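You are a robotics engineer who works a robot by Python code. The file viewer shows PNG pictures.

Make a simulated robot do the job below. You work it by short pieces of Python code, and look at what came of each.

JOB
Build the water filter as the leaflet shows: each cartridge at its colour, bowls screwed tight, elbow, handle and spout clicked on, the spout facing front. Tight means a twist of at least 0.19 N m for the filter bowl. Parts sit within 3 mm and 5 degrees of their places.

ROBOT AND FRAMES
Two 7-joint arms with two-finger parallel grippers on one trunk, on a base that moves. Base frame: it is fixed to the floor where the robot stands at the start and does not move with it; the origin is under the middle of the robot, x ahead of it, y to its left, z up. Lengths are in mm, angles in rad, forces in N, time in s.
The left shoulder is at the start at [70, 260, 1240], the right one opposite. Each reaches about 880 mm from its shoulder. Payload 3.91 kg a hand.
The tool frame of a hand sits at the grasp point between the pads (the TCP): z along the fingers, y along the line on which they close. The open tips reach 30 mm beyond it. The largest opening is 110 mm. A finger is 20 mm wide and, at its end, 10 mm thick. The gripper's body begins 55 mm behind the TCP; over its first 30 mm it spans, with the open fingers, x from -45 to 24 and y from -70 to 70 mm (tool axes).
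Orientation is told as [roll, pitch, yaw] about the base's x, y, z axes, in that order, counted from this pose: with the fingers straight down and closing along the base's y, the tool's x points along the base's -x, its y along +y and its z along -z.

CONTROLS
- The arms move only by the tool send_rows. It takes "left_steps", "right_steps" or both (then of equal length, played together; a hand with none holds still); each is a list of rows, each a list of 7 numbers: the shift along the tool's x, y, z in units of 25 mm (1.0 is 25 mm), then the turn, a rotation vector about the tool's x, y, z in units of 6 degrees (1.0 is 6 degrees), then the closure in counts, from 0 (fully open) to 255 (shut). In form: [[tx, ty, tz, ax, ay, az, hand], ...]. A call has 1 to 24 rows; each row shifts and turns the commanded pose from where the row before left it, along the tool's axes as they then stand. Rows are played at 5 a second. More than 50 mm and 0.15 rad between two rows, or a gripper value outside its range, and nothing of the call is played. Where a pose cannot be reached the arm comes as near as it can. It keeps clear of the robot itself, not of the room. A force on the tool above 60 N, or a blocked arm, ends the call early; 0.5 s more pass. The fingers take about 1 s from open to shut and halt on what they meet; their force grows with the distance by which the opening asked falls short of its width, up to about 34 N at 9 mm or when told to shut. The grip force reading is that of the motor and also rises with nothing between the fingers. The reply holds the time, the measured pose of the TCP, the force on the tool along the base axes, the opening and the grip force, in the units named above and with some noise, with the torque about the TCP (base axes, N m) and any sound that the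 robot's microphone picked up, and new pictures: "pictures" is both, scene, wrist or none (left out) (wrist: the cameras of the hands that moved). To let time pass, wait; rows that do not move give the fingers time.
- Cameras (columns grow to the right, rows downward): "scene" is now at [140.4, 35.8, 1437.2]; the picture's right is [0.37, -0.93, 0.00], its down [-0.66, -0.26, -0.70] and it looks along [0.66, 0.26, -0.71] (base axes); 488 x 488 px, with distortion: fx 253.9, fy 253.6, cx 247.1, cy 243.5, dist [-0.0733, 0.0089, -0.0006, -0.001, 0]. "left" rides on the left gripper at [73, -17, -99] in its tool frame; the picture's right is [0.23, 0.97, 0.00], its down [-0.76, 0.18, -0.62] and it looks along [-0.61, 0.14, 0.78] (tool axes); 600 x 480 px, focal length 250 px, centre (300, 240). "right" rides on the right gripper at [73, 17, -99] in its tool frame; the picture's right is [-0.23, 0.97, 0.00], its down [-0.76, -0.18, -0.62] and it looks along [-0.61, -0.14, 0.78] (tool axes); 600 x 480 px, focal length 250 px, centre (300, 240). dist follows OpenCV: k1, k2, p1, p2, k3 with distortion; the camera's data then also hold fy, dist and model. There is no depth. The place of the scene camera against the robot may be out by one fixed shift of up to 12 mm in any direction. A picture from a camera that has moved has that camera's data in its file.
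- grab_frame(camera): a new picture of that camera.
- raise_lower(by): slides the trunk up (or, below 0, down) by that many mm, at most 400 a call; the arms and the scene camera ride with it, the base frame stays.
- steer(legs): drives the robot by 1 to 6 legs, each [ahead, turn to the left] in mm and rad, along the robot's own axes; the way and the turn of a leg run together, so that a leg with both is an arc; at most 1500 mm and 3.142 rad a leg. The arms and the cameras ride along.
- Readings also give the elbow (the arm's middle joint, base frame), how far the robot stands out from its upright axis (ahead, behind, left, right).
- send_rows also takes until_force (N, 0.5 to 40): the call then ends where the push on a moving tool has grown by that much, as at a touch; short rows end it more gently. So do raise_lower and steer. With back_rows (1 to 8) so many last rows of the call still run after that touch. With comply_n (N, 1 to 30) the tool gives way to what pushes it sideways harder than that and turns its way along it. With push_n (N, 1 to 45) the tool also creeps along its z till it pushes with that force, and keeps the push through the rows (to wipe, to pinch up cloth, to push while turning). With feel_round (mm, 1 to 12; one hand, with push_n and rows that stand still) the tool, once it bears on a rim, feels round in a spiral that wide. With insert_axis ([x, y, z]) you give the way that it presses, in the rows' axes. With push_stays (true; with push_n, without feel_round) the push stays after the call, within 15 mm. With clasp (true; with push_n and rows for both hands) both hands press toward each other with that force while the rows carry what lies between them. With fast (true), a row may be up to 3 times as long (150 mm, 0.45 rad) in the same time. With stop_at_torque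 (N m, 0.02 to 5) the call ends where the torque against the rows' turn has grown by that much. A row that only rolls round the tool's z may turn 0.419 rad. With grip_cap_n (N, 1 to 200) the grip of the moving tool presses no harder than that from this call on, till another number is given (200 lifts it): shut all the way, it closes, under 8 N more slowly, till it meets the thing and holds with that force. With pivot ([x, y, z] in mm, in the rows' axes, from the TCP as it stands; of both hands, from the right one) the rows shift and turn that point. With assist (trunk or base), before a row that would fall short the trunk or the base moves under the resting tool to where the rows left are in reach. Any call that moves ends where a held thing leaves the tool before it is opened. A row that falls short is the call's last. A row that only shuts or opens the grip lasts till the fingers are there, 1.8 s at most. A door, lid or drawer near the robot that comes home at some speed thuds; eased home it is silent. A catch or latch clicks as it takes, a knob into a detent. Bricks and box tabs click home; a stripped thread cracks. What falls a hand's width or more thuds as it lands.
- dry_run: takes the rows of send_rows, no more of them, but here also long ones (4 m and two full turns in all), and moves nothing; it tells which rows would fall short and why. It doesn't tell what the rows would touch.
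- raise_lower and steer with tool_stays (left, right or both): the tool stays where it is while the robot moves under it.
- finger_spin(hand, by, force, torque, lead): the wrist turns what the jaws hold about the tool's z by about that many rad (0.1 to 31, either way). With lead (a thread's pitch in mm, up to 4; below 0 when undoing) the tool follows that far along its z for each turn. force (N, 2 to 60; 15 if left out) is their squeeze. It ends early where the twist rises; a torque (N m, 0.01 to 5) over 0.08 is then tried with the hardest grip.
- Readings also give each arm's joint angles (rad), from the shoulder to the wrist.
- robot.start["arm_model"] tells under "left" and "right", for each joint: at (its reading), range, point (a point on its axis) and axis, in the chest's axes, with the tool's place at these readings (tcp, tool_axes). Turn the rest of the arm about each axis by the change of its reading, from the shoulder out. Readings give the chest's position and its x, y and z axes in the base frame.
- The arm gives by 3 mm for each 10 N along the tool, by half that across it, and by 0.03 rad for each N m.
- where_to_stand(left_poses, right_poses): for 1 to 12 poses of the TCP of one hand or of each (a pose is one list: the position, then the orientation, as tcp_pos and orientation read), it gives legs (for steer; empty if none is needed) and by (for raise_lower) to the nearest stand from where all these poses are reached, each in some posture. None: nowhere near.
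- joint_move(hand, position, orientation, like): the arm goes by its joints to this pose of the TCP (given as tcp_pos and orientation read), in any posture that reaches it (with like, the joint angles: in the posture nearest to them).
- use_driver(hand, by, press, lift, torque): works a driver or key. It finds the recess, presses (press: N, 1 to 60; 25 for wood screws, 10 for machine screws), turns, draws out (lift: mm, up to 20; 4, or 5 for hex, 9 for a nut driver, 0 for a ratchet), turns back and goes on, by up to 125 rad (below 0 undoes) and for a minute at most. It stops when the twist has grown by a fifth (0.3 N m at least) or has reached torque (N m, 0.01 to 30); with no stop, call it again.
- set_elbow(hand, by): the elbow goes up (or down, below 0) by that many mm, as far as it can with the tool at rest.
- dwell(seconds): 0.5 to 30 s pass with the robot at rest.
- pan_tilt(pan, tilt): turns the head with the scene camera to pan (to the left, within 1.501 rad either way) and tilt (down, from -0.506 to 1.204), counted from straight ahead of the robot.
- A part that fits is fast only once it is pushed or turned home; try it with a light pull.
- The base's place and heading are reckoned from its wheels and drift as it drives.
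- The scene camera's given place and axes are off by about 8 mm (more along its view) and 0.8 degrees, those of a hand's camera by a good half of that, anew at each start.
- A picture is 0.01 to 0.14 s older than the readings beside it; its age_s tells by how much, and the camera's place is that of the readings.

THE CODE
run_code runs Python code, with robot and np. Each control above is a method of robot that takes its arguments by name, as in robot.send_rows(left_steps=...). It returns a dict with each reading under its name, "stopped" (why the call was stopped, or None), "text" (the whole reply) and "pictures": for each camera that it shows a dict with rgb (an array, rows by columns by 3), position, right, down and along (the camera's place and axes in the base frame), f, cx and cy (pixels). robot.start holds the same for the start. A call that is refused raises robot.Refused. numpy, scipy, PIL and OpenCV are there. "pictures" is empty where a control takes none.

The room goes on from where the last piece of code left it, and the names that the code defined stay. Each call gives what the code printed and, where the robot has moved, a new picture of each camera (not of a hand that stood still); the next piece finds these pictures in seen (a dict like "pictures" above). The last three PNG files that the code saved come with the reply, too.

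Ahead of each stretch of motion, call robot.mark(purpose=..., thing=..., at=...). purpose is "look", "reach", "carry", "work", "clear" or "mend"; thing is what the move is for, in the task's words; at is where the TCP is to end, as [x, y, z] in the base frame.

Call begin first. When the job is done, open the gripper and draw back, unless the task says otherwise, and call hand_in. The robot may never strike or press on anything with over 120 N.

Request:
begin()

```text
The code runs in /workdir/runs/start0.
clock: 0.0
left_tcp_pos: [447.8, 446.4, 1195.2]
left_orientation: [0.0, 0.0, 0.0]
left_force: [0.2, -0.4, 0.2]
left_moment: [0.0, -0.02, -0.01]
left_width: 110.1
left_grip_force: 0.1
left_joint angles: [-0.391, 2.402, 0.414, 1.868, -1.185, 0.674, 2.346]
left_elbow: [208.2, 505.3, 1497.3]
right_tcp_pos: [455.8, -20.7, 1201.3]
right_orientation: [0.001, 0.001, -0.001]
right_force: [0.1, -0.1, 0.1]
right_moment: [-0.01, 0.01, -0.02]
right_width: 110.2
right_grip_force: 0.1
right_joint angles: [2.358, 0.047, -1.913, 1.724, -1.138, 0.73, -3.011]
right_elbow: [344.7, -249.9, 1499.8]
trunk travel left (down, up): [-750.0, 190.0]
robot x, y, heading: [2.9, -3.0, 0.002]
stands out: [504.0, 284.0, 589.0, 327.0]
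chest position: [0.9, 0.1, 1238.9]
chest axes: [[1.0, 0.0, -0.0002], [0.0, 1.0, -0.0002], [0.0002, 0.0002, 1.0]]
head pan, tilt: [0.375, 0.789]
at 0 s; pictures: scene, right, left
```

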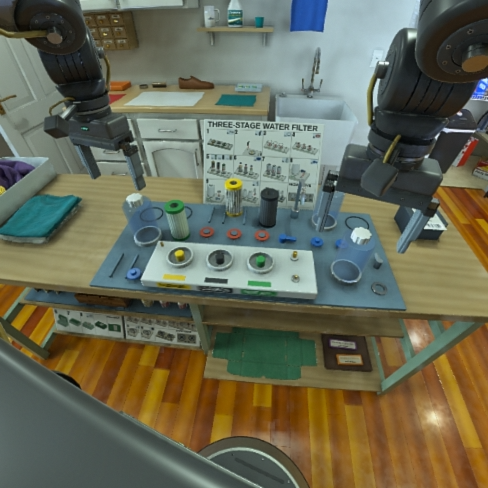

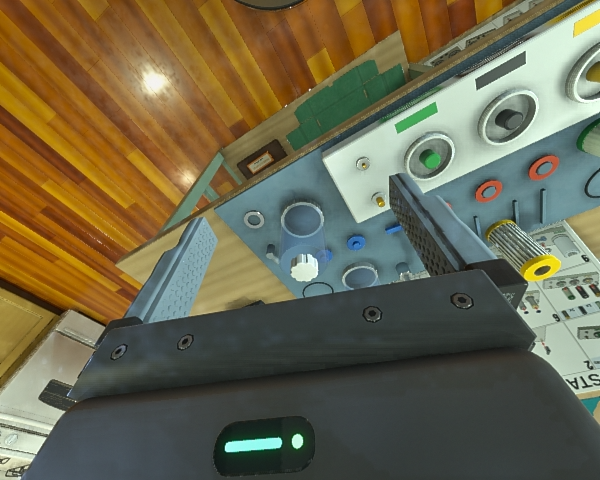

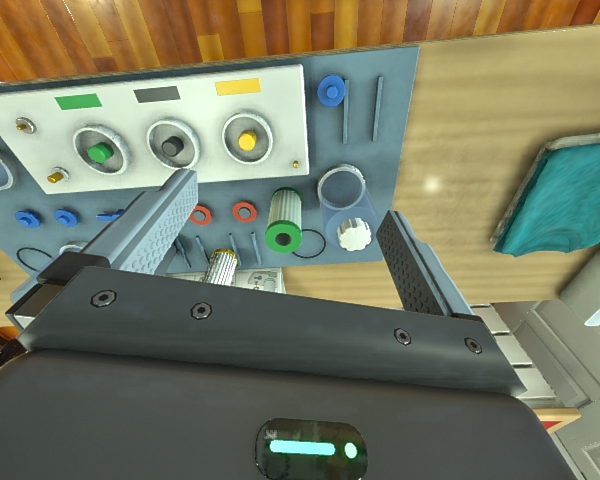

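```python
from PIL import Image
import cv2
print(robot.start.keys())
P=robot.start['pictures']
for k,v in P.items():
    print(k,{a:(b if a!='rgb' else b.shape) for a,b in v.items()})
def crop(img,x0,y0,x1,y1,s,name):
    im=Image.fromarray(img[y0:y1,x0:x1]).resize((int((x1-x0)*s),int((y1-y0)*s)),Image.LANCZOS); im.save(name)
crop(P['scene']['rgb'],190,110,340,230,7,'a.png')
crop(P['scene']['rgb'],80,160,420,320,4,'b.png')
print(robot.start['arm_model'])
```

```text
dict_keys(['stopped', 'text', 'clock', 'left_tcp_pos', 'left_orientation', 'left_force', 'left_moment', 'left_width', 'left_grip_force', 'left_joint angles', 'left_elbow', 'right_tcp_pos', 'right_orientation', 'right_force', 'right_moment', 'right_width', 'right_grip_force', 'right_joint angles', 'right_elbow', 'trunk travel left (down, up)', 'robot x, y, heading', 'stands out', 'chest position', 'chest axes', 'head pan, tilt', 'pictures', 'arm_model'])
scene {'position': array([ 140.4,   35.8, 1437.2]), 'right': array([ 3.660e-01, -9.306e-01,  1.000e-04]), 'down': array([-0.6605, -0.2599, -0.7045]), 'along': array([ 0.6556,  0.2578, -0.7097]), 'f': 253.9, 'cx': 247.1, 'cy': 243.5, 'fy': 253.6, 'dist': array([-0.0733,  0.0089, -0.0006, -0.001 ,  0.    ]), 'model': 'radial', 'age_s': 0.107, 'rgb': (488, 488, 3)}
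right {'position': array([ 384.5,   -5.2, 1301.7]), 'right': array([ 2.272e-01,  9.738e-01, -5.000e-04]), 'down': array([ 0.7624, -0.1775,  0.6224]), 'along': array([ 0.606 , -0.1418, -0.7827]), 'f': 249.8, 'cx': 300.0, 'cy': 240.0, 'age_s': 0.126, 'rgb': (480, 600, 3)}
left {'position': array([ 374.8,  427.9, 1294.4]), 'right': array([-2.268e-01,  9.739e-01, -7.000e-04]), 'down': array([0.7623, 0.178 , 0.6223]), 'along': array([ 0.6063,  0.1406, -0.7828]), 'f': 249.8, 'cx': 300.0, 'cy': 240.0, 'age_s': 0.122, 'rgb': (480, 600, 3)}
{'left': {'at': [-0.39078, 2.4014, 0.41312, 1.8675, -1.18525, 0.67422, 2.34572], 'range': [[-1.15192, 2.96706], [-0.40143, 2.56563], [-2.56563, 2.56563], [0.03491, 2.51327], [-1.46608, 1.46608], [-2.00713, 2.00713], [-3.00197, 3.00197]], 'point': [[69.8, 187.6, 0.1], [69.8, 259.9, 0.1], [101.7, 336.5, 77.6], [205.7, 505.9, 255.4], [414.4, 411.7, 206.6], [448.2, 446.3, 146.1], [448.2, 446.3, 91.1]], 'axis': [[0.0, -1.0, -0.0002], [0.9247, 0.0001, -0.3808], [-0.2811, -0.6744, -0.6828], [0.136, 0.6763, -0.7239], [-0.5466, -0.5582, -0.6242], [-0.7145, 0.6996, 0.0], [0.0001, 0.0001, 1.0]], 'slides': [False, False, False, False, False, False, False], 'tcp': [448.2, 446.2, -43.9], 'tool_axes': [[-1.0, 0.0, 0.0001], [0.0, 1.0, -0.0001], [-0.0001, -0.0001, -1.0]]}, 'right': {'at': [2.35724, 0.04695, -1.9134, 1.72456, -1.13813, 0.73025, -3.00999], 'range': [[-1.15192, 2.96706], [-0.40143, 2.56563], [-2.56563, 2.56563], [0.03491, 2.51327], [-1.46608, 1.46608], [-2.00713, 2.00713], [-3.00197, 3.00197]], 'point': [[69.8, -188.0, 0.0], [69.8, -260.4, 0.0], [149.9, -265.7, 80.3], [345.1, -249.0, 261.3], [404.6, -28.6, 209.6], [455.9, -21.7, 151.9], [455.9, -21.7, 96.9]], 'axis': [[0.0, -1.0, -0.0002], [0.708, 0.0001, -0.7062], [0.7054, -0.0471, 0.7072], [-0.6557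, 0.3355, 0.6764], [0.7383, 0.0976, 0.6673], [-0.1316, 0.9913, 0.0006], [0.0003, 0.0007, -1.0]], 'slides': [False, False, False, False, False, False, False], 'tcp': [456.0, -21.6, -38.1], 'tool_axes': [[-1.0, -0.0004, -0.0003], [-0.0004, 1.0, 0.0007], [0.0003, 0.0007, -1.0]]}}
at 0 s; pictures: a.png, b.png
```

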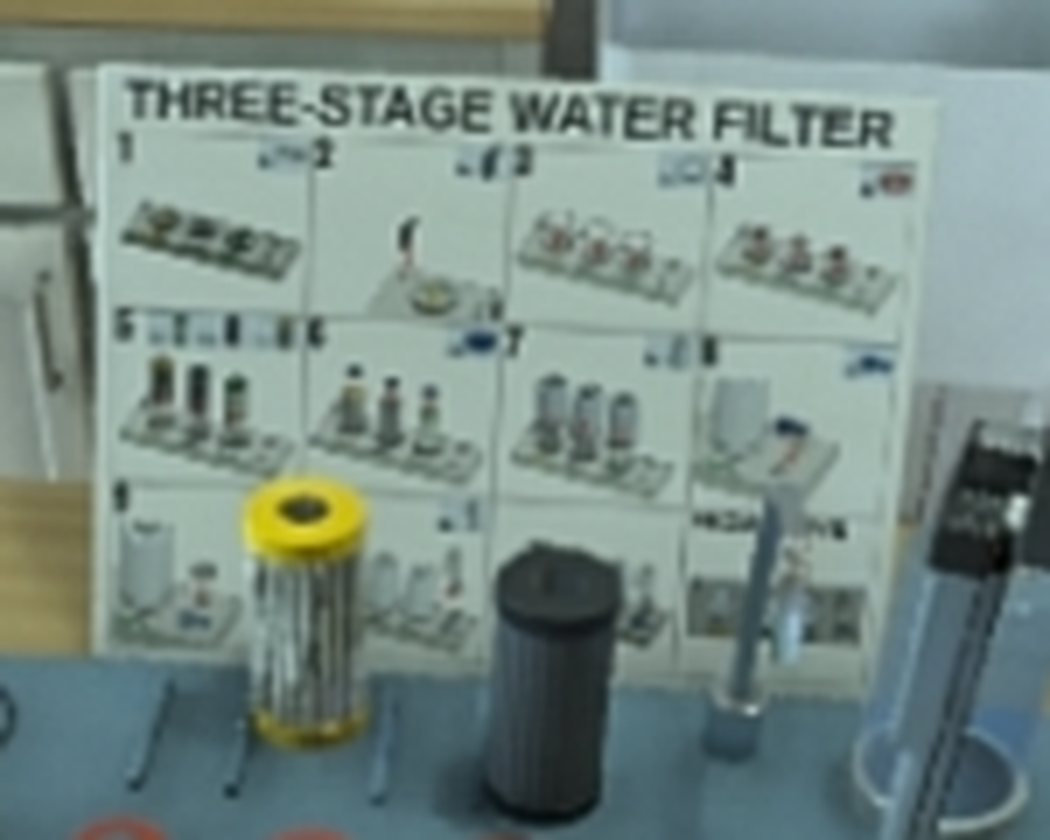

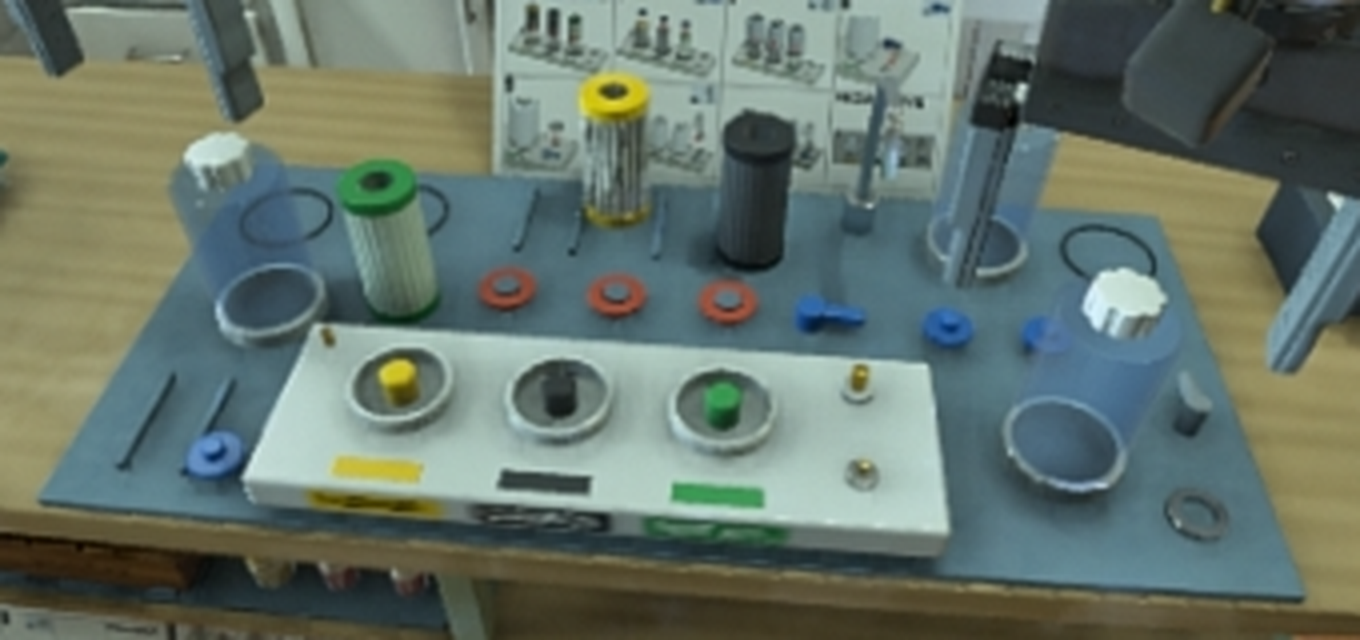

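```python
import time
from scipy.spatial.transform import Rotation as Rot
def ray(cam,u,v):
    fx=cam['f']; fy=cam.get('fy',fx)
    if 'dist' in cam and cam.get('dist') is not None:
        K=np.array([[fx,0,cam['cx']],[0,fy,cam['cy']],[0,0,1]])
        x,y=cv2.undistortPoints(np.array([[[u,v]]],float),K,np.array(cam['dist'],float))[0,0]
    else:
        x=(u-cam['cx'])/fx; y=(v-cam['cy'])/fy
    d=x*np.array(cam['right'])+y*np.array(cam['down'])+np.array(cam['along'])
    return np.array(cam['position'],float),d/np.linalg.norm(d)
def onz(cam,u,v,z):
    o,d=ray(cam,u,v); return o+d*(z-o[2])/d[2]
def proj(cam,p):
    p=np.atleast_2d(np.array(p,float))-np.array(cam['position'])
    X=p@np.array(cam['right']);Y=p@np.array(cam['down']);Z=p@np.array(cam['along'])
    x=X/Z;y=Y/Z
    fx=cam['f']; fy=cam.get('fy',fx)
    if cam.get('dist') is not None:
        k1,k2,p1,p2,k3=cam['dist']; r2=x*x+y*y; a=1+k1*r2+k2*r2*r2+k3*r2**3
        x,y=x*a+2*p1*x*y+p2*(r2+2*x*x), y*a+p1*(r2+2*y*y)+2*p2*x*y
    return np.stack([cam['cx']+fx*x,cam['cy']+fy*y],-1).squeeze()
def tri(obs):
    A=np.zeros((3,3));b=np.zeros(3)
    for cam,u,v in obs:
        o,d=ray(cam,u,v); M=np.eye(3)-np.outer(d,d); A+=M;b+=M@o
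    p=np.linalg.solve(A,b)
    return p,[np.round(proj(c,p)-[u,v],1) for c,u,v in obs]
def grab(camera,n=1):
    fr=[robot.grab_frame(camera=camera)['pictures'][camera] for i in range(n)]
    c=dict(fr[-1]); c['rgb']=np.clip(np.mean([f['rgb'].astype(float) for f in fr],0)+.5,0,255).astype(np.uint8)
    for k in ['position','right','down','along']: c[k]=np.mean([f[k] for f in fr],0)
    return c
S0=grab('scene',12); L0=grab('left',8); R0=grab('right',8)
def gcrop(img,x0,y0,x1,y1,s,name,step=10):
    im=np.array(Image.fromarray(img[y0:y1,x0:x1]).resize((int((x1-x0)*s),int((y1-y0)*s)),Image.BICUBIC))
    for x in range((x0//step+1)*step,x1,step):
        X=int((x-x0+.5)*s); cv2.line(im,(X,0),(X,8),(255,255,0),1)
        if x%(2*step)==0: cv2.putText(im,str(x),(X-12,20),0,0.4,(255,255,0),1)
    for y in range((y0//step+1)*step,y1,step):
        Y=int((y-y0+.5)*s); cv2.line(im,(0,Y),(8,Y),(255,255,0),1)
        if y%(2*step)==0: cv2.putText(im,str(y),(10,Y+4),0,0.4,(255,255,0),1)
    Image.fromarray(im).save(name)
crop(S0['rgb'],198,115,330,215,9,'a.png')
gcrop(L0['rgb'],0,40,430,300,3,'b.png')
gcrop(R0['rgb'],200,0,600,310,3,'c.png')
print(robot.grab_frame(camera='scene')['text'])
```

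```text
taken
at 0 s; pictures: a.png, b.png, c.png
```

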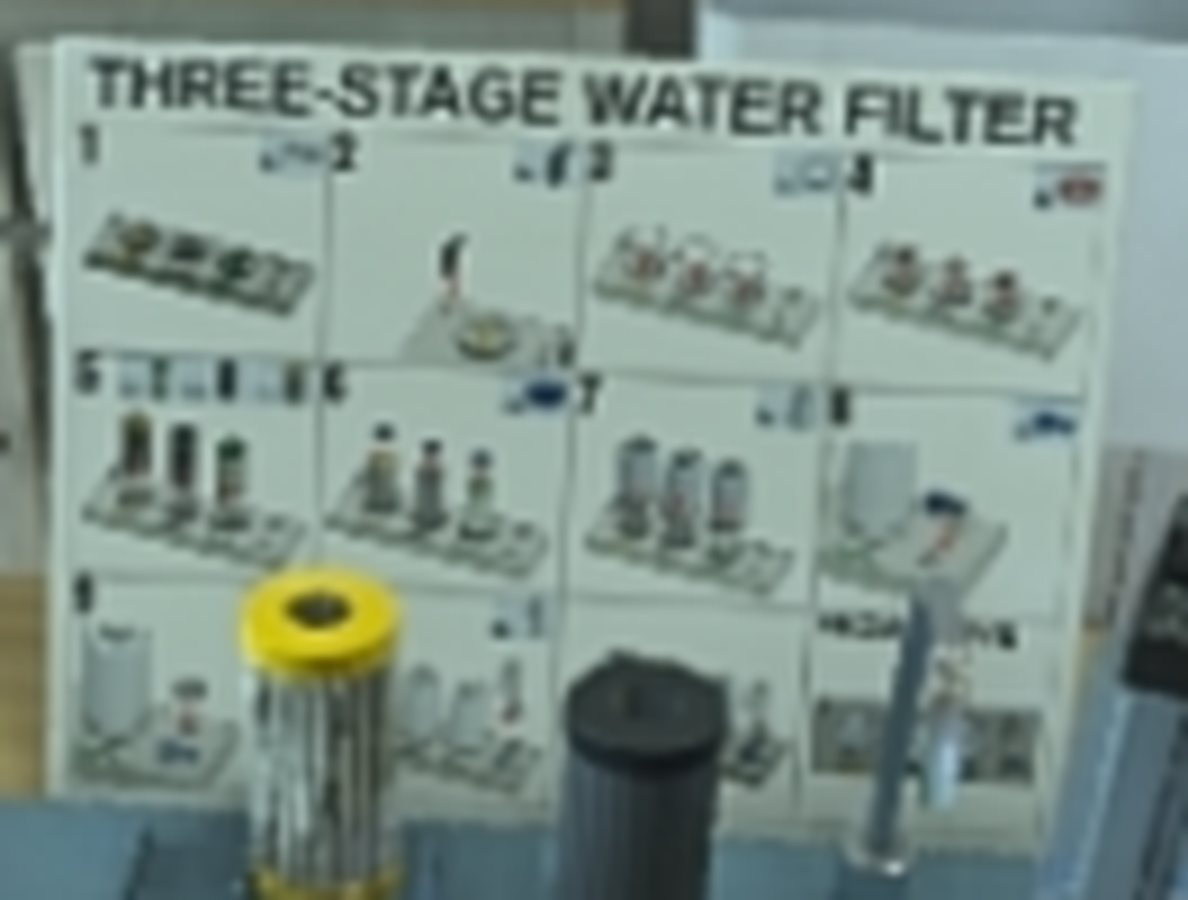

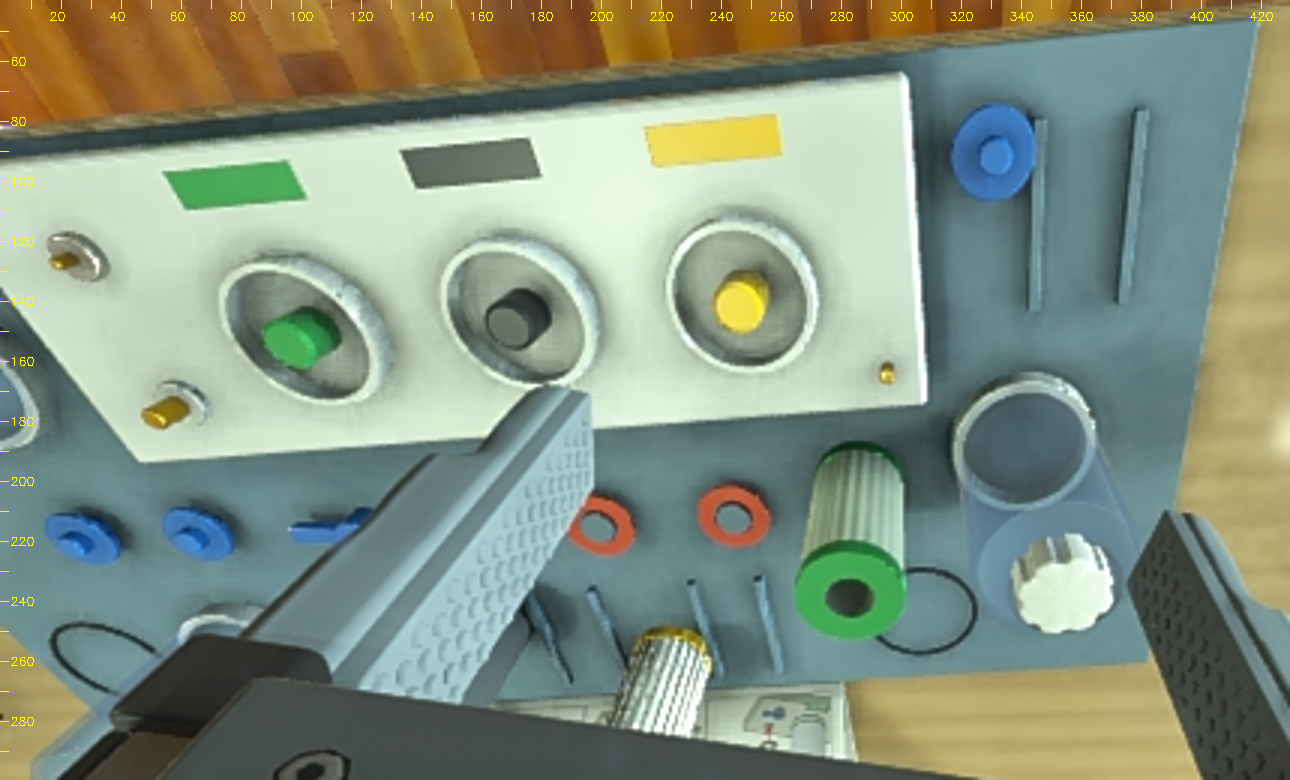

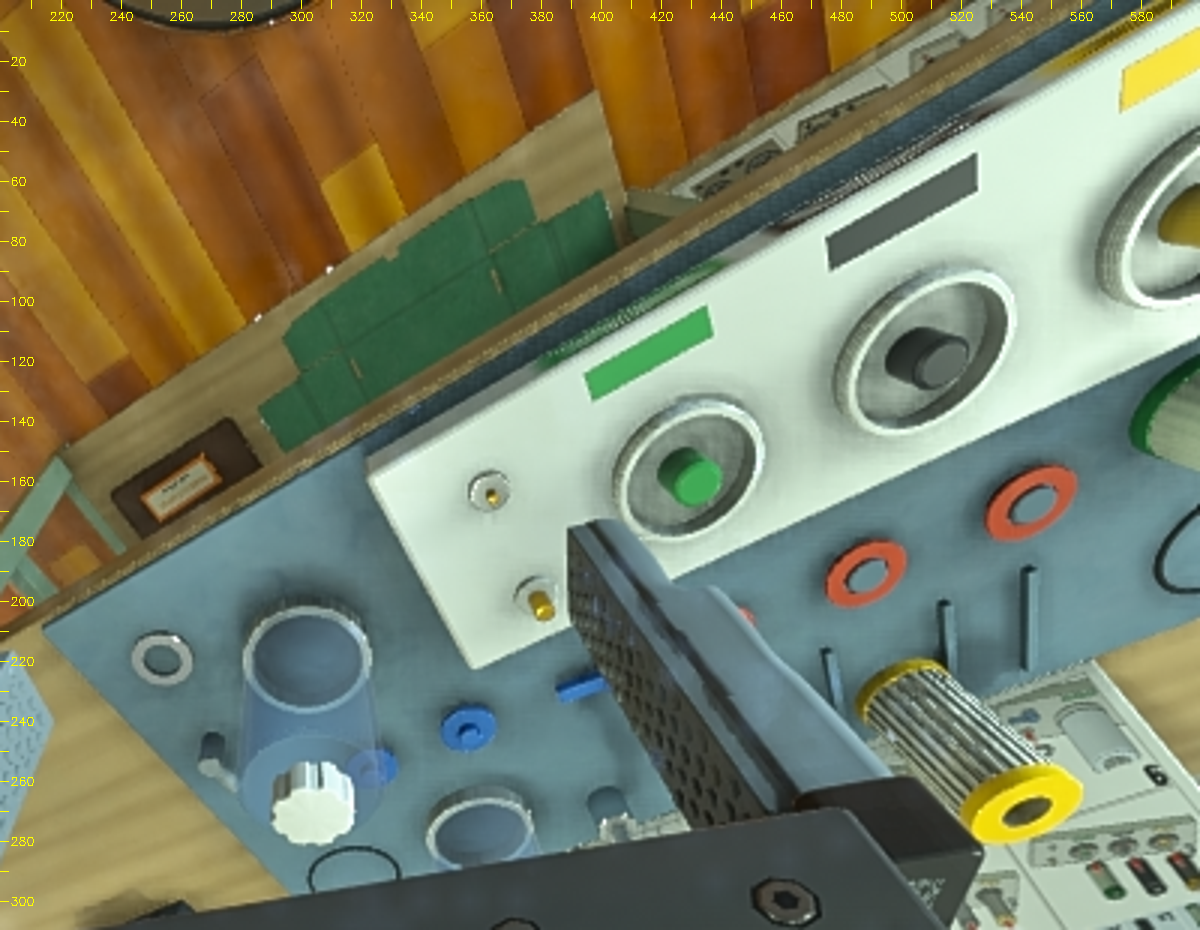

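```python
gcrop(S0['rgb'],85,165,255,305,7,'a.png')
gcrop(S0['rgb'],245,165,415,315,7,'b.png')
```

```text
at 0 s; pictures: a.png, b.png
```

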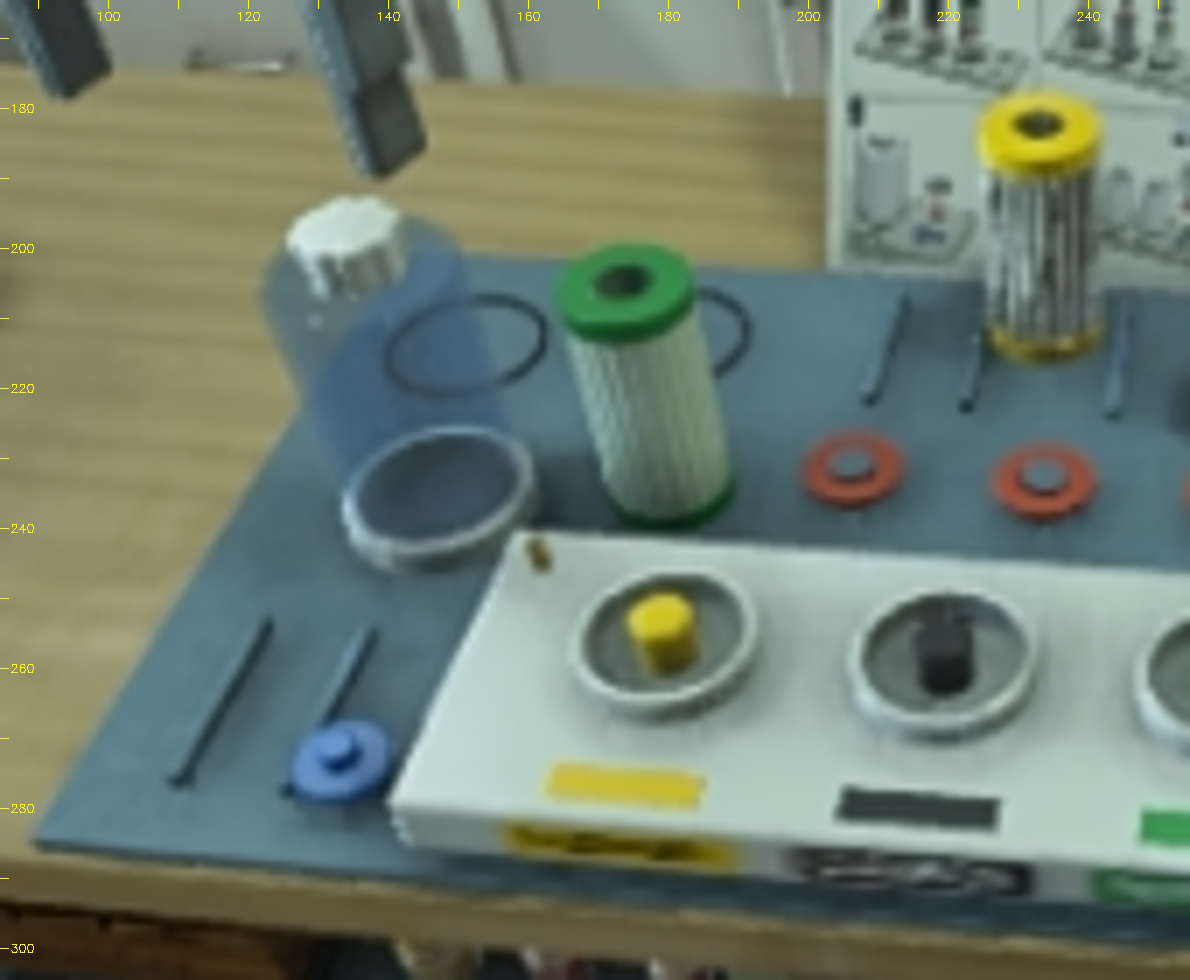

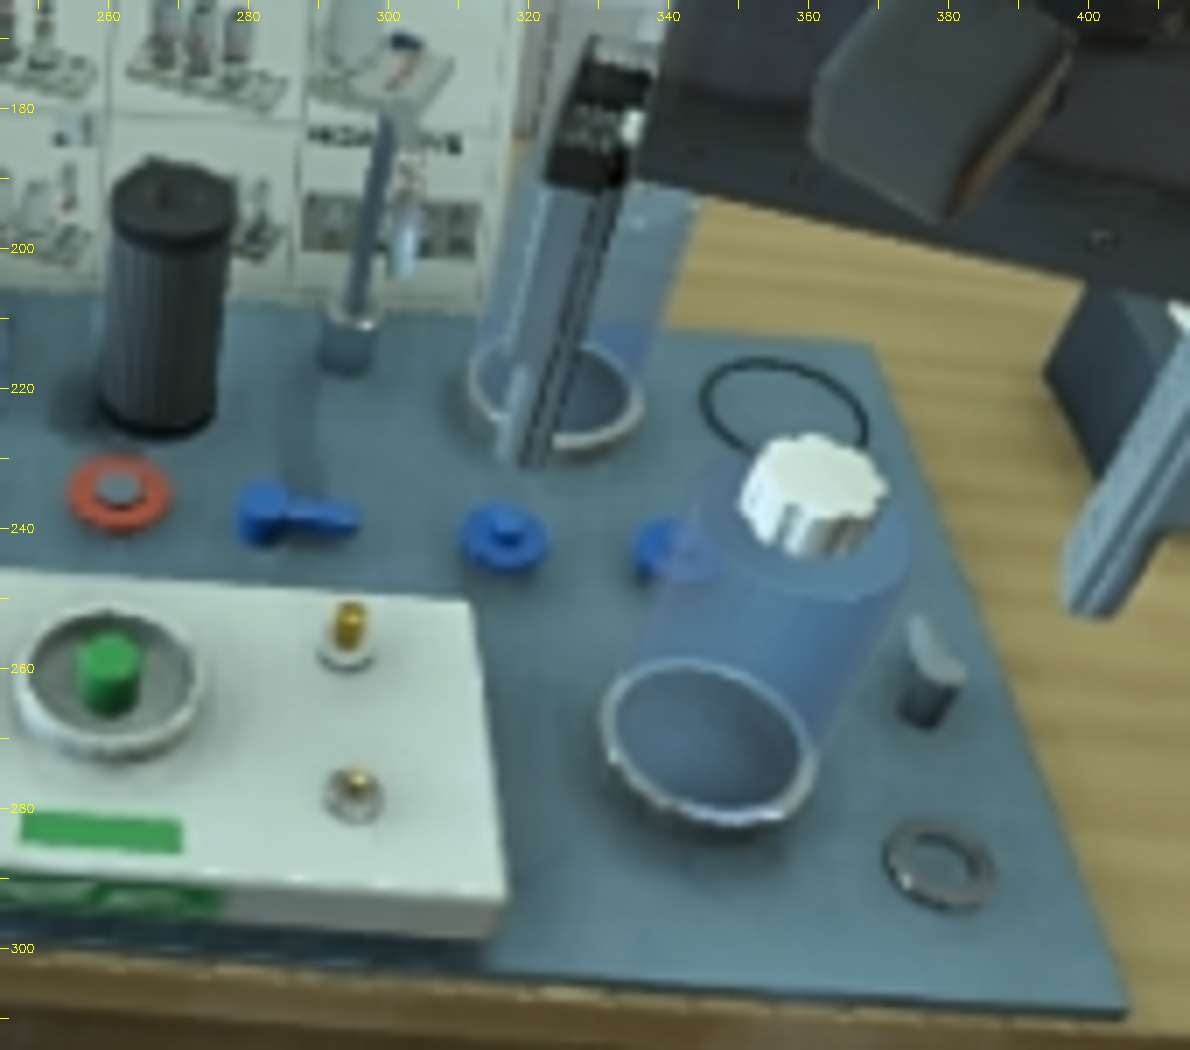

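```python
F={
'base_FL':[(S0,140.3,279.3),(L0,301.3,64)],
'base_BL':[(S0,157.7,240.7),(L0,308,174)],
'base_BR':[(S0,311.4,250.7),(L0,46.5,193.5),(R0,357.5,222)],
'base_FR':[(S0,317,292.5),(R0,322.5,158.5)],
'ypeg':[(S0,179,252.5),(L0,246.3,141.7)],
'kpeg':[(S0,219.4,255),(L0,170,148),(R0,513,120)],
'gpeg':[(S0,260.2,258.5),(L0,96,153.7),(R0,431.3,160.7)],
'spoutpeg':[(S0,294.8,251.5),(L0,50.3,178),(R0,380.7,203)],
'handlepeg':[(S0,295.6,275.6),(L0,19.3,127),(R0,363.7,165.5)],
'elbowpeg':[(S0,161,242),(L0,295,165)],
'mat_FL':[(S0,89.3,285.3),(L0,418.5,46.5)],
'mat_FR':[(S0,405.7,309.3),(R0,214,208)],
'gcart':[(S0,173.5,205),(L0,282.7,238.5)],
'ycart':[(S0,233,182.3),(R0,541.7,270.3)],
'bowlL_top':[(S0,134,197.5),(L0,354,236)],
'bowlR_top':[(S0,360.7,233.3),(R0,303.7,269.3)],
'ring':[(S0,378.8,287.5),(R0,253.3,219.3)],
'cap1':[(S0,132.7,270.3),(L0,332,91.7)],
'cap2':[(S0,317,238.6),(L0,63.7,220),(R0,356.3,244.3)],
'red1':[(S0,206.3,231),(L0,244.3,211.8),(R0,543.3,167.3)],
'red2':[(S0,233.7,232.8),(L0,199,214.5),(R0,488.3,191)],
}
T={}
for k,o in F.items():
    p,r=tri(o); T[k]=p; print(k,np.round(p,1),r)
d=T['base_BL']-T['base_BR']; print(np.arctan2(-d[0],d[1]),np.linalg.norm(d))
d=T['mat_FL']-T['mat_FR']; print(np.arctan2(-d[0],d[1]),np.linalg.norm(d))
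```

```text
base_FL [397.9 432.9 917.3] [array([-0.9,  0.5]), array([-1.4,  1.8])]
base_BL [536.7 477.5 912.9] [array([-0.5,  0.4]), array([-0.7,  0.9])]
base_BR [677.5  43.1 900.9] [array([0.9, 0. ]), array([ 0.5, -0.6]), array([1.2, 0.2])]
base_FR [ 5.401e+02 -3.000e-01  8.975e+02] [array([1.2, 0.6]), array([ 2. , -0.1])]
ypeg [502.1 377.9 934.3] [array([-0.8,  0.8]), array([-1.1,  1.9])]
kpeg [538.2 270.  925.6] [array([0.8, 2.1]), array([-0.2,  1.1]), array([4.3, 1.2])]
gpeg [571.  163.3 925.3] [array([1.5, 1.1]), array([0.5, 0.6]), array([ 3.2, -0.1])]
spoutpeg [628.2  83.7 927.2] [array([1.1, 1. ]), array([0.1, 0.5]), array([2.2, 0.2])]
handlepeg [557.9  61.8 917.2] [array([1.5, 0.5]), array([0.6, 0.1]), array([ 2.3, -0.5])]
elbowpeg [521.9 452.1 928.9] [array([-0.9,  0.7]), array([-1.3,  1.8])]
mat_FL [346.1 578.3 882.3] [array([-0.6,  0.1]), array([-1.2,  1. ])]
mat_FR [ 606.6 -237.6  853.3] [array([ 1.4, -0.2]), array([ 1.4, -1. ])]
gcart [615.4 454.9 992.9] [array([-0.6,  0.9]), array([-0.9,  1.9])]
ycart [795.7 342.9 989. ] [array([0., 1.]), array([1.3, 1.8])]
bowlL_top [ 560.4  541.8 1032.8] [array([-1.3,  1.3]), array([-2.3,  3.2])]
bowlR_top [ 665.2  -62.3 1016.4] [array([1. , 0.2]), array([ 1.5, -0.3])]
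ring [ 646.2 -163.3  863. ] [array([ 1.7, -0.1]), array([ 1.8, -1. ])]
cap1 [419.5 480.  906.8] [array([-1.1,  0.6]), array([-1.8,  2. ])]
cap2 [747.9  37.5 885.8] [array([0.6, 0.7]), array([ 0., -0.]), array([1.2, 0.6])]
red1 [656.5 380.1 875.7] [array([0.4, 1.8]), array([-0.2,  0.6]), array([2.9, 1.7])]
red2 [682.4 293.7 876.7] [array([0.5, 1.4]), array([-0.1,  0.6]), array([2.2, 1. ])]
0.31363528890843756 456.8048343846353
0.30905082869109957 856.9342446971272
at 0 s; pictures: none, as the robot has not moved
```

```python
from scipy.optimize import least_squares
AM=robot.start['arm_model']
def fk_chest(h,q,full=False):
    m=AM[h]; R=np.eye(3); t=np.zeros(3); pts=[]
    for i in range(7):
        a=np.array(m['axis'][i]);a=a/np.linalg.norm(a); p=np.array(m['point'][i])
        pts.append(R@p+t)
        Ri=Rot.from_rotvec(a*(q[i]-m['at'][i])).as_matrix()
        t=R@(p-Ri@p)+t; R=R@Ri
    P=R@np.array(m['tcp'])+t; A=R@np.array(m['tool_axes']).T
    return (P,A,pts) if full else (P,A)
R_DOWN=np.diag([-1.,1,-1])
def rpy2R(o): return Rot.from_euler('xyz',o).as_matrix()@R_DOWN
def R2rpy(R): return Rot.from_matrix(R@R_DOWN).as_euler('xyz')
def ik(h,P,A,q0,w=0.5):
    lo,hi=np.array(AM[h]['range']).T
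    q0=np.clip(q0,lo+1e-3,hi-1e-3)
    def f(q):
        p,a=fk_chest(h,q)
        return np.r_[p-P,200*Rot.from_matrix(a@A.T).as_rotvec(),w*(q-q0)]
    s=least_squares(f,q0,bounds=(lo,hi),max_nfev=60)
    return s.x,np.linalg.norm(s.fun[:6])
th=0.31
def tab(p): return np.array([p[0]*np.cos(th)+p[1]*np.sin(th),-p[0]*np.sin(th)+p[1]*np.cos(th),p[2]])
for k in T: print(k,np.round(tab(T[k])))
for k,(u,v,z) in dict(or1=(151,214,866),or2=(181,212,866),or3=(356.5,223,866),elbow=(376.5,266,865),spout=(294,215.5,865),bowlB=(323.7,222,870),kcart=(267.3,222,865),handle=(282,238,875),cap3=(341,243,875),red3=(261.7,235,875),leafBL=(203,203,865),leafBR=(313,208,865),edge=(250,301,862)).items():
    print(k,np.round(tab(onz(S0,u,v,z))))
print('base front',tri([(S0,250,437),(R0,272,10)]))
for h in ['left','right']:
    P,A,pts=fk_chest(h,AM[h]['at'],True); print(h,[round(np.linalg.norm(pts[i+1]-pts[i])) for i in range(6)])
    print(fk_chest(h,np.zeros(7),True))
crop(S0['rgb'],310,0,488,260,4,'a.png'); crop(S0['rgb'],0,0,178,200,5,'b.png')
```

```text
base_FL [511. 291. 917.]
base_BL [657. 291. 913.]
base_BR [ 658. -166.  901.]
base_FR [ 514. -165.  897.]
ypeg [593. 207. 934.]
kpeg [595.  93. 926.]
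gpeg [594. -19. 925.]
spoutpeg [ 624. -112.  927.]
handlepeg [ 550. -111.  917.]
elbowpeg [635. 271. 929.]
mat_FL [506. 445. 882.]
mat_FR [ 505. -411.  853.]
gcart [725. 245. 993.]
ycart [862.  84. 989.]
bowlL_top [ 699.  345. 1033.]
bowlR_top [ 615. -262. 1016.]
ring [ 566. -353.  863.]
cap1 [546. 329. 907.]
cap2 [ 724. -192.  886.]
red1 [741. 162. 876.]
red2 [739.  72. 877.]
or1 [838. 385. 866.]
or2 [856. 278. 866.]
or3 [ 836. -348.  866.]
elbow [ 642. -363.  865.]
spout [ 863. -131.  865.]
bowlB [ 829. -231.  870.]
kcart [821. -35. 865.]
handle [733. -82. 875.]
cap3 [ 723. -269.  875.]
red3 [743. -17. 875.]
leafBL [917. 209. 865.]
leafBR [ 913. -205.  865.]
edge [503.   7. 862.]
base front (array([276.02191971,   2.5689288 , 436.29240306]), [array([21.6, -2.2]), array([ 21.2, -24.8])])
left [72, 114, 267, 234, 77, 55]
(array([  69.99927474,  259.79855217, -877.82428505]), array([[-9.99999980e-01, -4.43290272e-06,  2.21681520e-04],
       [-4.43252941e-06,  1.00000000e+00,  4.67942268e-05],
       [-2.21681727e-04,  4.67932450e-05, -9.99999984e-01]]), [array([6.980e+01, 1.876e+02, 1.000e-01]), array([6.98055080e+01, 2.59900000e+02, 1.01090107e-01]), array([  69.81441286,  259.86793083, -113.4392943 ]), array([ 100.95053891,  259.90282851, -378.30858365]), array([  69.96165222,  259.92840294, -610.36559873]), array([  69.95143261,  259.87607977, -687.82427905]), array([  69.95584735,  259.87873489, -742.82427881])])
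right [72, 114, 267, 234, 78, 55]
(array([  70.13128943, -260.20338568, -878.0210623 ]), array([[-1.00000008e+00, -9.80758117e-05,  2.73368671e-04],
       [-9.82430834e-05,  1.00000031e+00,  1.56280267e-04],
       [-2.73103981e-04,  1.56373467e-04, -1.00000024e+00]]), [array([  69.8, -188. ,    0. ]), array([ 6.98102282e+01, -2.60399995e+02, -2.47296045e-02]), array([  69.83362365, -260.33225479, -113.56848709]), array([ 100.89534285, -260.31847421, -378.47998063]), array([  70.02088215, -260.23661604, -610.50597266]), array([  69.99842747, -260.27455639, -688.02105542]), array([  70.034883  , -260.22996555, -743.02102527])])
at 0 s; pictures: a.png, b.png
```

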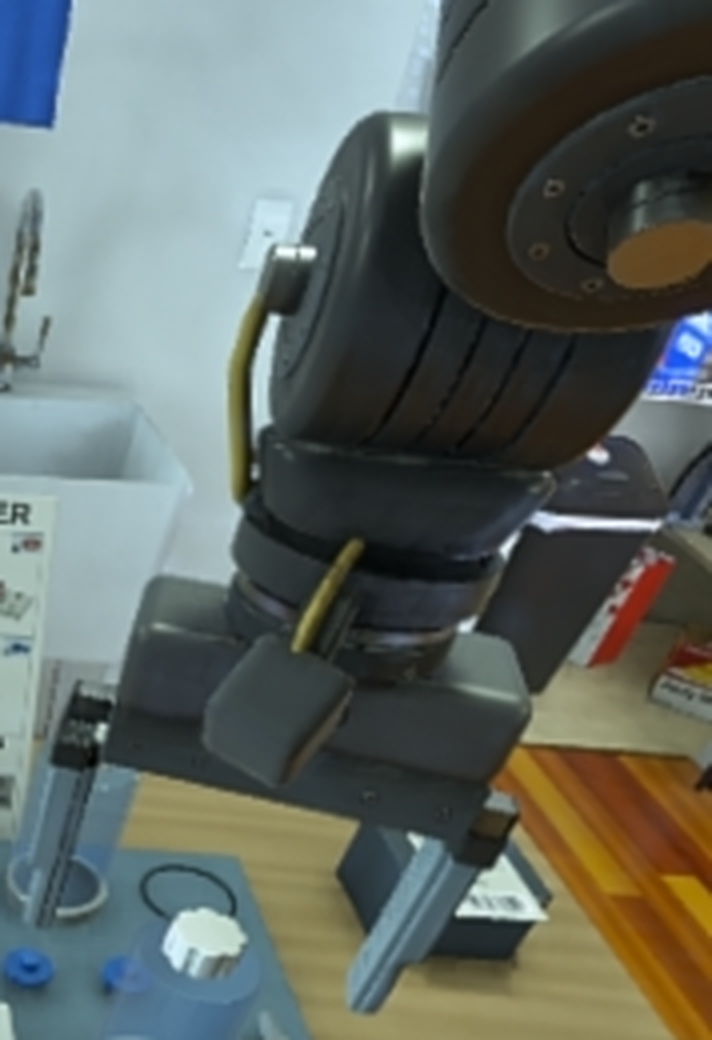

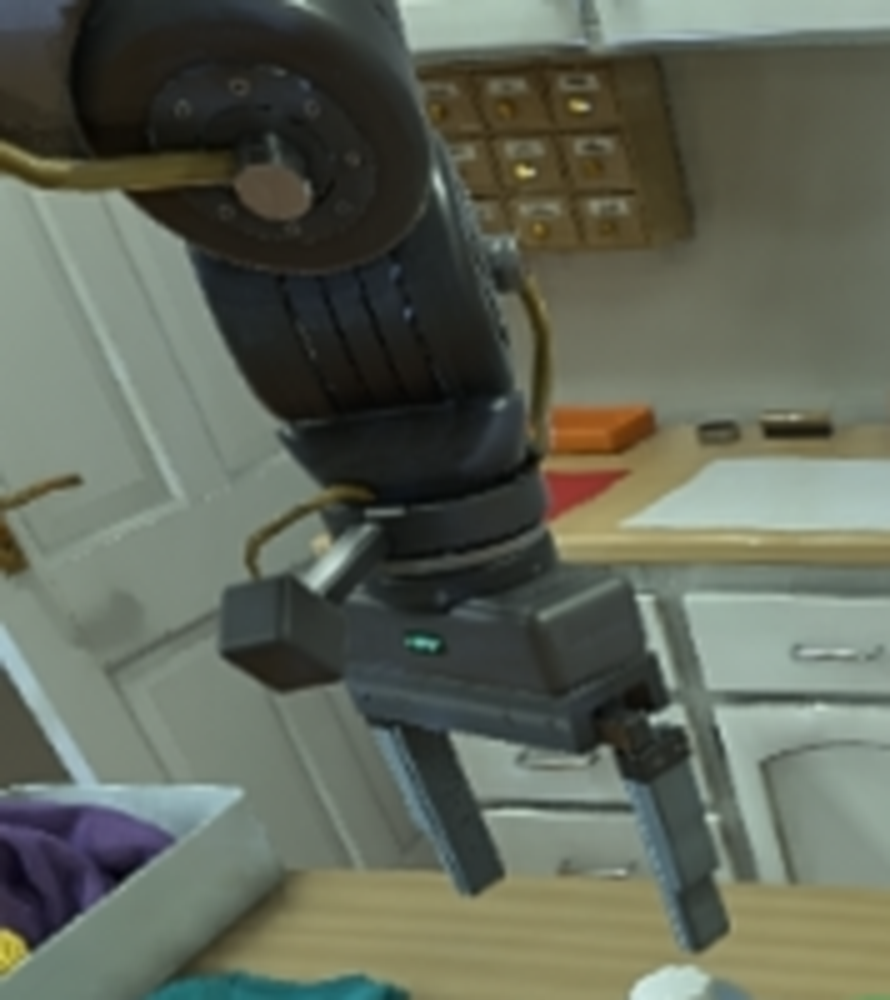

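```python
rng=np.random.default_rng(0)
def yawrange(h,p,yaws=np.radians([-135,-90,-45,0,45,90,135,180])):
    out=''
    for y in yaws:
        A=rpy2R([0,0,y]); ok=False
        lo,hi=np.array(AM[h]['range']).T
        for t in range(4):
            q0=np.array(AM[h]['at']) if t==0 else rng.uniform(lo,hi)
            q,e=ik(h,np.array(p)-[0,0,1239],A,q0,w=0.01)
            if e<1: ok=True;break
        out+='Y' if ok else '.'
    return out
for su,sv in [(180,0),(180,30)]:
    print(su,sv)
    for h,n,p in [('left','or1',(838,385,895)),('left','or2',(856,278,895)),('right','or3',(836,-348,895)),('left','ycart',(862,84,1000)),('right','spout',(863,-131,950)),('right','bowlB',(829,-231,1030)),('right','elbow',(642,-363,910)),('right','epeg',(635,271,950)),('right','ksock',(595,93,1230)),('left','ksock',(595,93,1230)),('left','cap1',(546,329,910)),('right','hpeg',(550,-111,950))]:
        print(h,n,yawrange(h,np.array(p)-[su,sv,0]))
```

```text
180 0
left or1 Y.YYY.YY
left or2 YYYYYYYY
right or3 YYYYYYYY
left ycart YYYY.YYY
right spout YYY.YYYY
right bowlB YYY.YYYY
right elbow YYYY.YYY
right epeg ........
right ksock YYYY.Y.Y
left ksock Y.....Y.
left cap1 YYYYY.YY
right hpeg YYYYYYYY
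180 30
left or1 YYYY.YYY
left or2 YYYYYYYY
right or3 YYYYYYYY
left ycart YYYYY.YY
right spout YYY.YYYY
right bowlB YYYYYYYY
right elbow YYYYYYYY
right epeg ........
right ksock YYYY.YYY
left ksock ..Y.YY..
left cap1 YYY..Y.Y
right hpeg YYYY...Y
at 0 s; pictures: none, as the robot has not moved
```

```python
def untab(p): return np.array([p[0]*np.cos(th)-p[1]*np.sin(th),p[0]*np.sin(th)+p[1]*np.cos(th),p[2]])
def pose(p,yaw=0,pitch=0): return list(map(float,untab(p)))+[0,pitch,th+yaw]
Lp=[pose((838,385,895)),pose((856,278,895)),pose((862,84,1000)),pose((546,329,910)),pose((593,207,1230))]
Rp=[pose((836,-348,895)),pose((642,-363,910)),pose((635,271,950)),pose((863,-131,950)),pose((829,-231,1030)),pose((595,93,1230))]
for a,b in [(Lp,Rp),(Lp,Rp[:2]+Rp[3:]),(None,Rp[1:3])]:
    try:
        kw=dict(right_poses=b)
        if a: kw['left_poses']=a
        r=robot.where_to_stand(**kw); print(r['text'])
    except Exception as e: print(e)
```

```text
legs: None
by: None
legs: [[225.0, 0.0], [0.0, 0.524]]
by: -100.0
legs: [[0.0, 0.983], [270.4, 0.0], [0.0, -0.721]]
by: 0.0
at 0 s; pictures: scene
```

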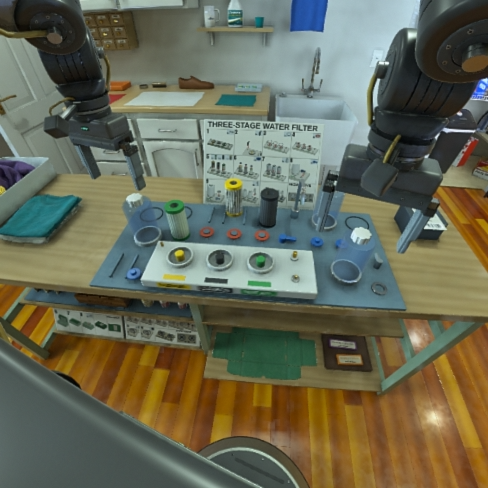

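```python
gcrop(R0['rgb'],235,195,345,300,9,'a.png',5)
gcrop(R0['rgb'],490,215,600,400,6,'b.png')
```

```text
at 0 s; pictures: a.png, b.png
```

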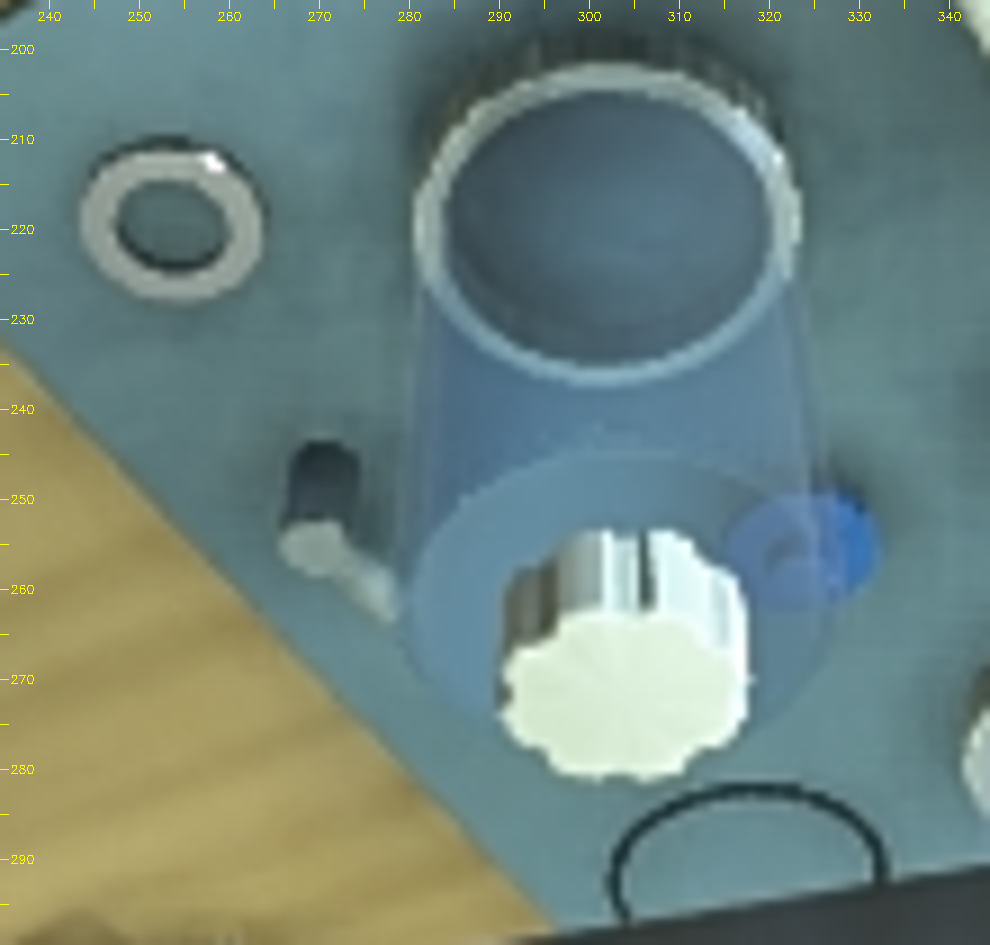

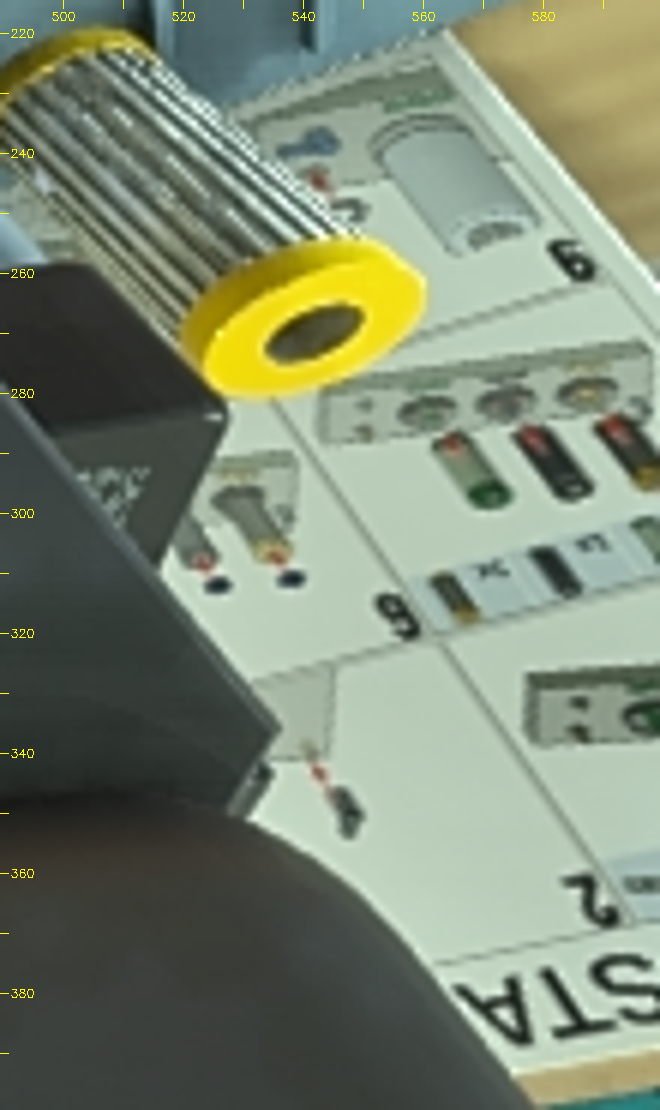

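```python
print(tab(tri([(S0,379.8,260.3),(R0,269.3,255.5)])[0]),tab(tri([(S0,375.3,253.5),(R0,277.8,262)])[0]))
robot.mark(purpose='reach',thing='water filter parts on the table',at=[606,224,1201])
r=robot.steer(legs=[[0,0.38],[190,0]]); print(r['text'])
r=robot.pan_tilt(pan=-0.07,tilt=0.85); print(r['text'])
last=r
```

```text
[ 661.60772146 -380.02642115  869.93734412] [ 688.4965482  -374.01986077  870.59114896]
clock: 3.1
left_tcp_pos: [436.3, 646.4, 1194.7]
left_orientation: [-0.002, 0.003, 0.367]
left_force: [0.2, 0.2, -0.2]
left_moment: [-0.01, 0.05, 0.01]
left_width: 110.1
left_grip_force: 0.0
left_joint angles: [-0.391, 2.402, 0.414, 1.868, -1.185, 0.675, 2.346]
left_elbow: [187.0, 615.1, 1492.8]
right_tcp_pos: [611.3, 214.4, 1200.1]
right_orientation: [-0.001, 0.003, 0.37]
right_force: [1.2, -0.2, -0.6]
right_moment: [-0.03, 0.03, -0.01]
right_width: 110.2
right_grip_force: 0.2
right_joint angles: [2.356, 0.047, -1.913, 1.724, -1.138, 0.73, -3.009]
right_elbow: [589.4, -39.9, 1500.2]
trunk travel left (down, up): [-750.0, 190.0]
robot x, y, heading: [173.3, 71.5, 0.367]
stands out: [506.0, 284.0, 590.0, 327.0]
chest position: [178.3, 69.8, 1239.6]
chest axes: [[0.9331, 0.3595, -0.0022], [-0.3595, 0.9332, -0.0004], [0.0019, 0.0012, 1.0]]
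head pan, tilt: [0.375, 0.789]
clock: 4.4
left_tcp_pos: [432.9, 646.1, 1195.6]
left_orientation: [0.0, 0.002, 0.369]
left_force: [-0.3, 0.0, 0.3]
left_moment: [-0.06, -0.03, -0.02]
left_width: 110.1
left_grip_force: 0.1
left_joint angles: [-0.391, 2.402, 0.414, 1.868, -1.185, 0.675, 2.346]
left_elbow: [187.0, 615.1, 1492.8]
right_tcp_pos: [608.1, 212.4, 1201.1]
right_orientation: [-0.001, 0.001, 0.37]
right_force: [-0.4, -0.4, -1.0]
right_moment: [0.04, 0.01, 0.0]
right_width: 110.2
right_grip_force: 0.1
right_joint angles: [2.356, 0.047, -1.913, 1.724, -1.138, 0.73, -3.009]
right_elbow: [589.4, -39.9, 1500.2]
trunk travel left (down, up): [-750.0, 190.0]
robot x, y, heading: [173.1, 71.5, 0.367]
stands out: [504.0, 284.0, 589.0, 327.0]
chest position: [174.8, 69.0, 1240.2]
chest axes: [[0.9331, 0.3596, -0.0001], [-0.3596, 0.9331, -0.0003], [0.0, 0.0003, 1.0]]
head pan, tilt: [-0.07, 0.852]
at 4 s; pictures: scene, right, left
```

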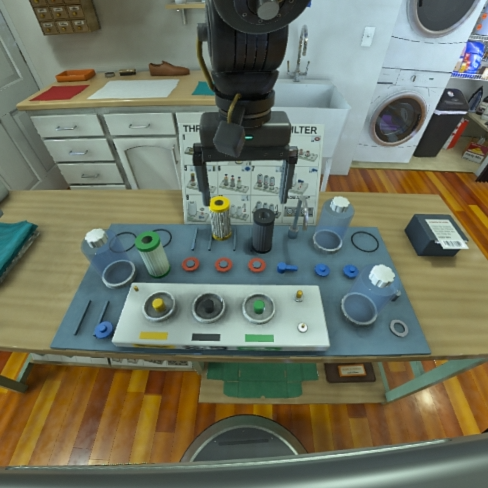

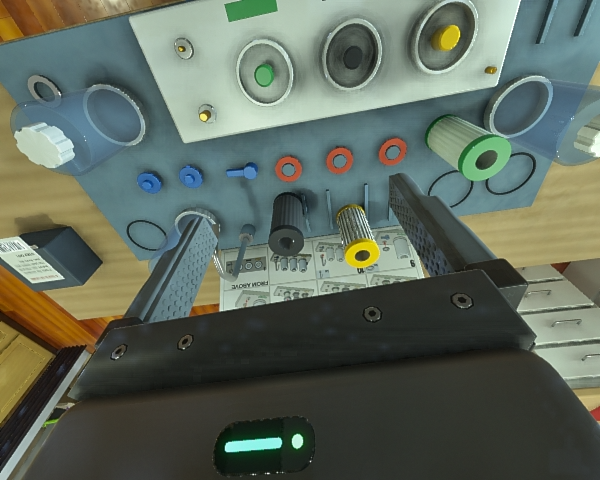

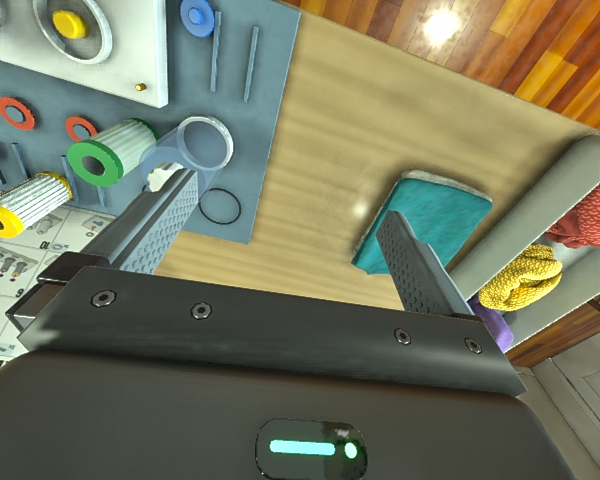

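```python
S1=grab('scene',12); L1=grab('left',8); R1=grab('right',8)
def rectify(cam,origin,ex,ey,W,H,s):
    xs,ys=np.meshgrid(np.arange(int(W*s))/s,np.arange(int(H*s))/s)
    pts=np.array(origin)+xs[...,None]*np.array(ex)+ys[...,None]*np.array(ey)
    uv=proj(cam,pts.reshape(-1,3)).reshape(xs.shape+(2,)).astype(np.float32)
    return cv2.remap(cam['rgb'],uv[...,0],uv[...,1],cv2.INTER_CUBIC)
im=R1['rgb'][215:315,210:430][::-1,::-1]
Image.fromarray(im).resize((1320,600),Image.LANCZOS).save('a.png')
gcrop(R1['rgb'],0,0,310,290,4,'b.png')
gcrop(R1['rgb'],290,0,600,290,4,'c.png')
```

```text
at 4 s; pictures: a.png, b.png, c.png
```

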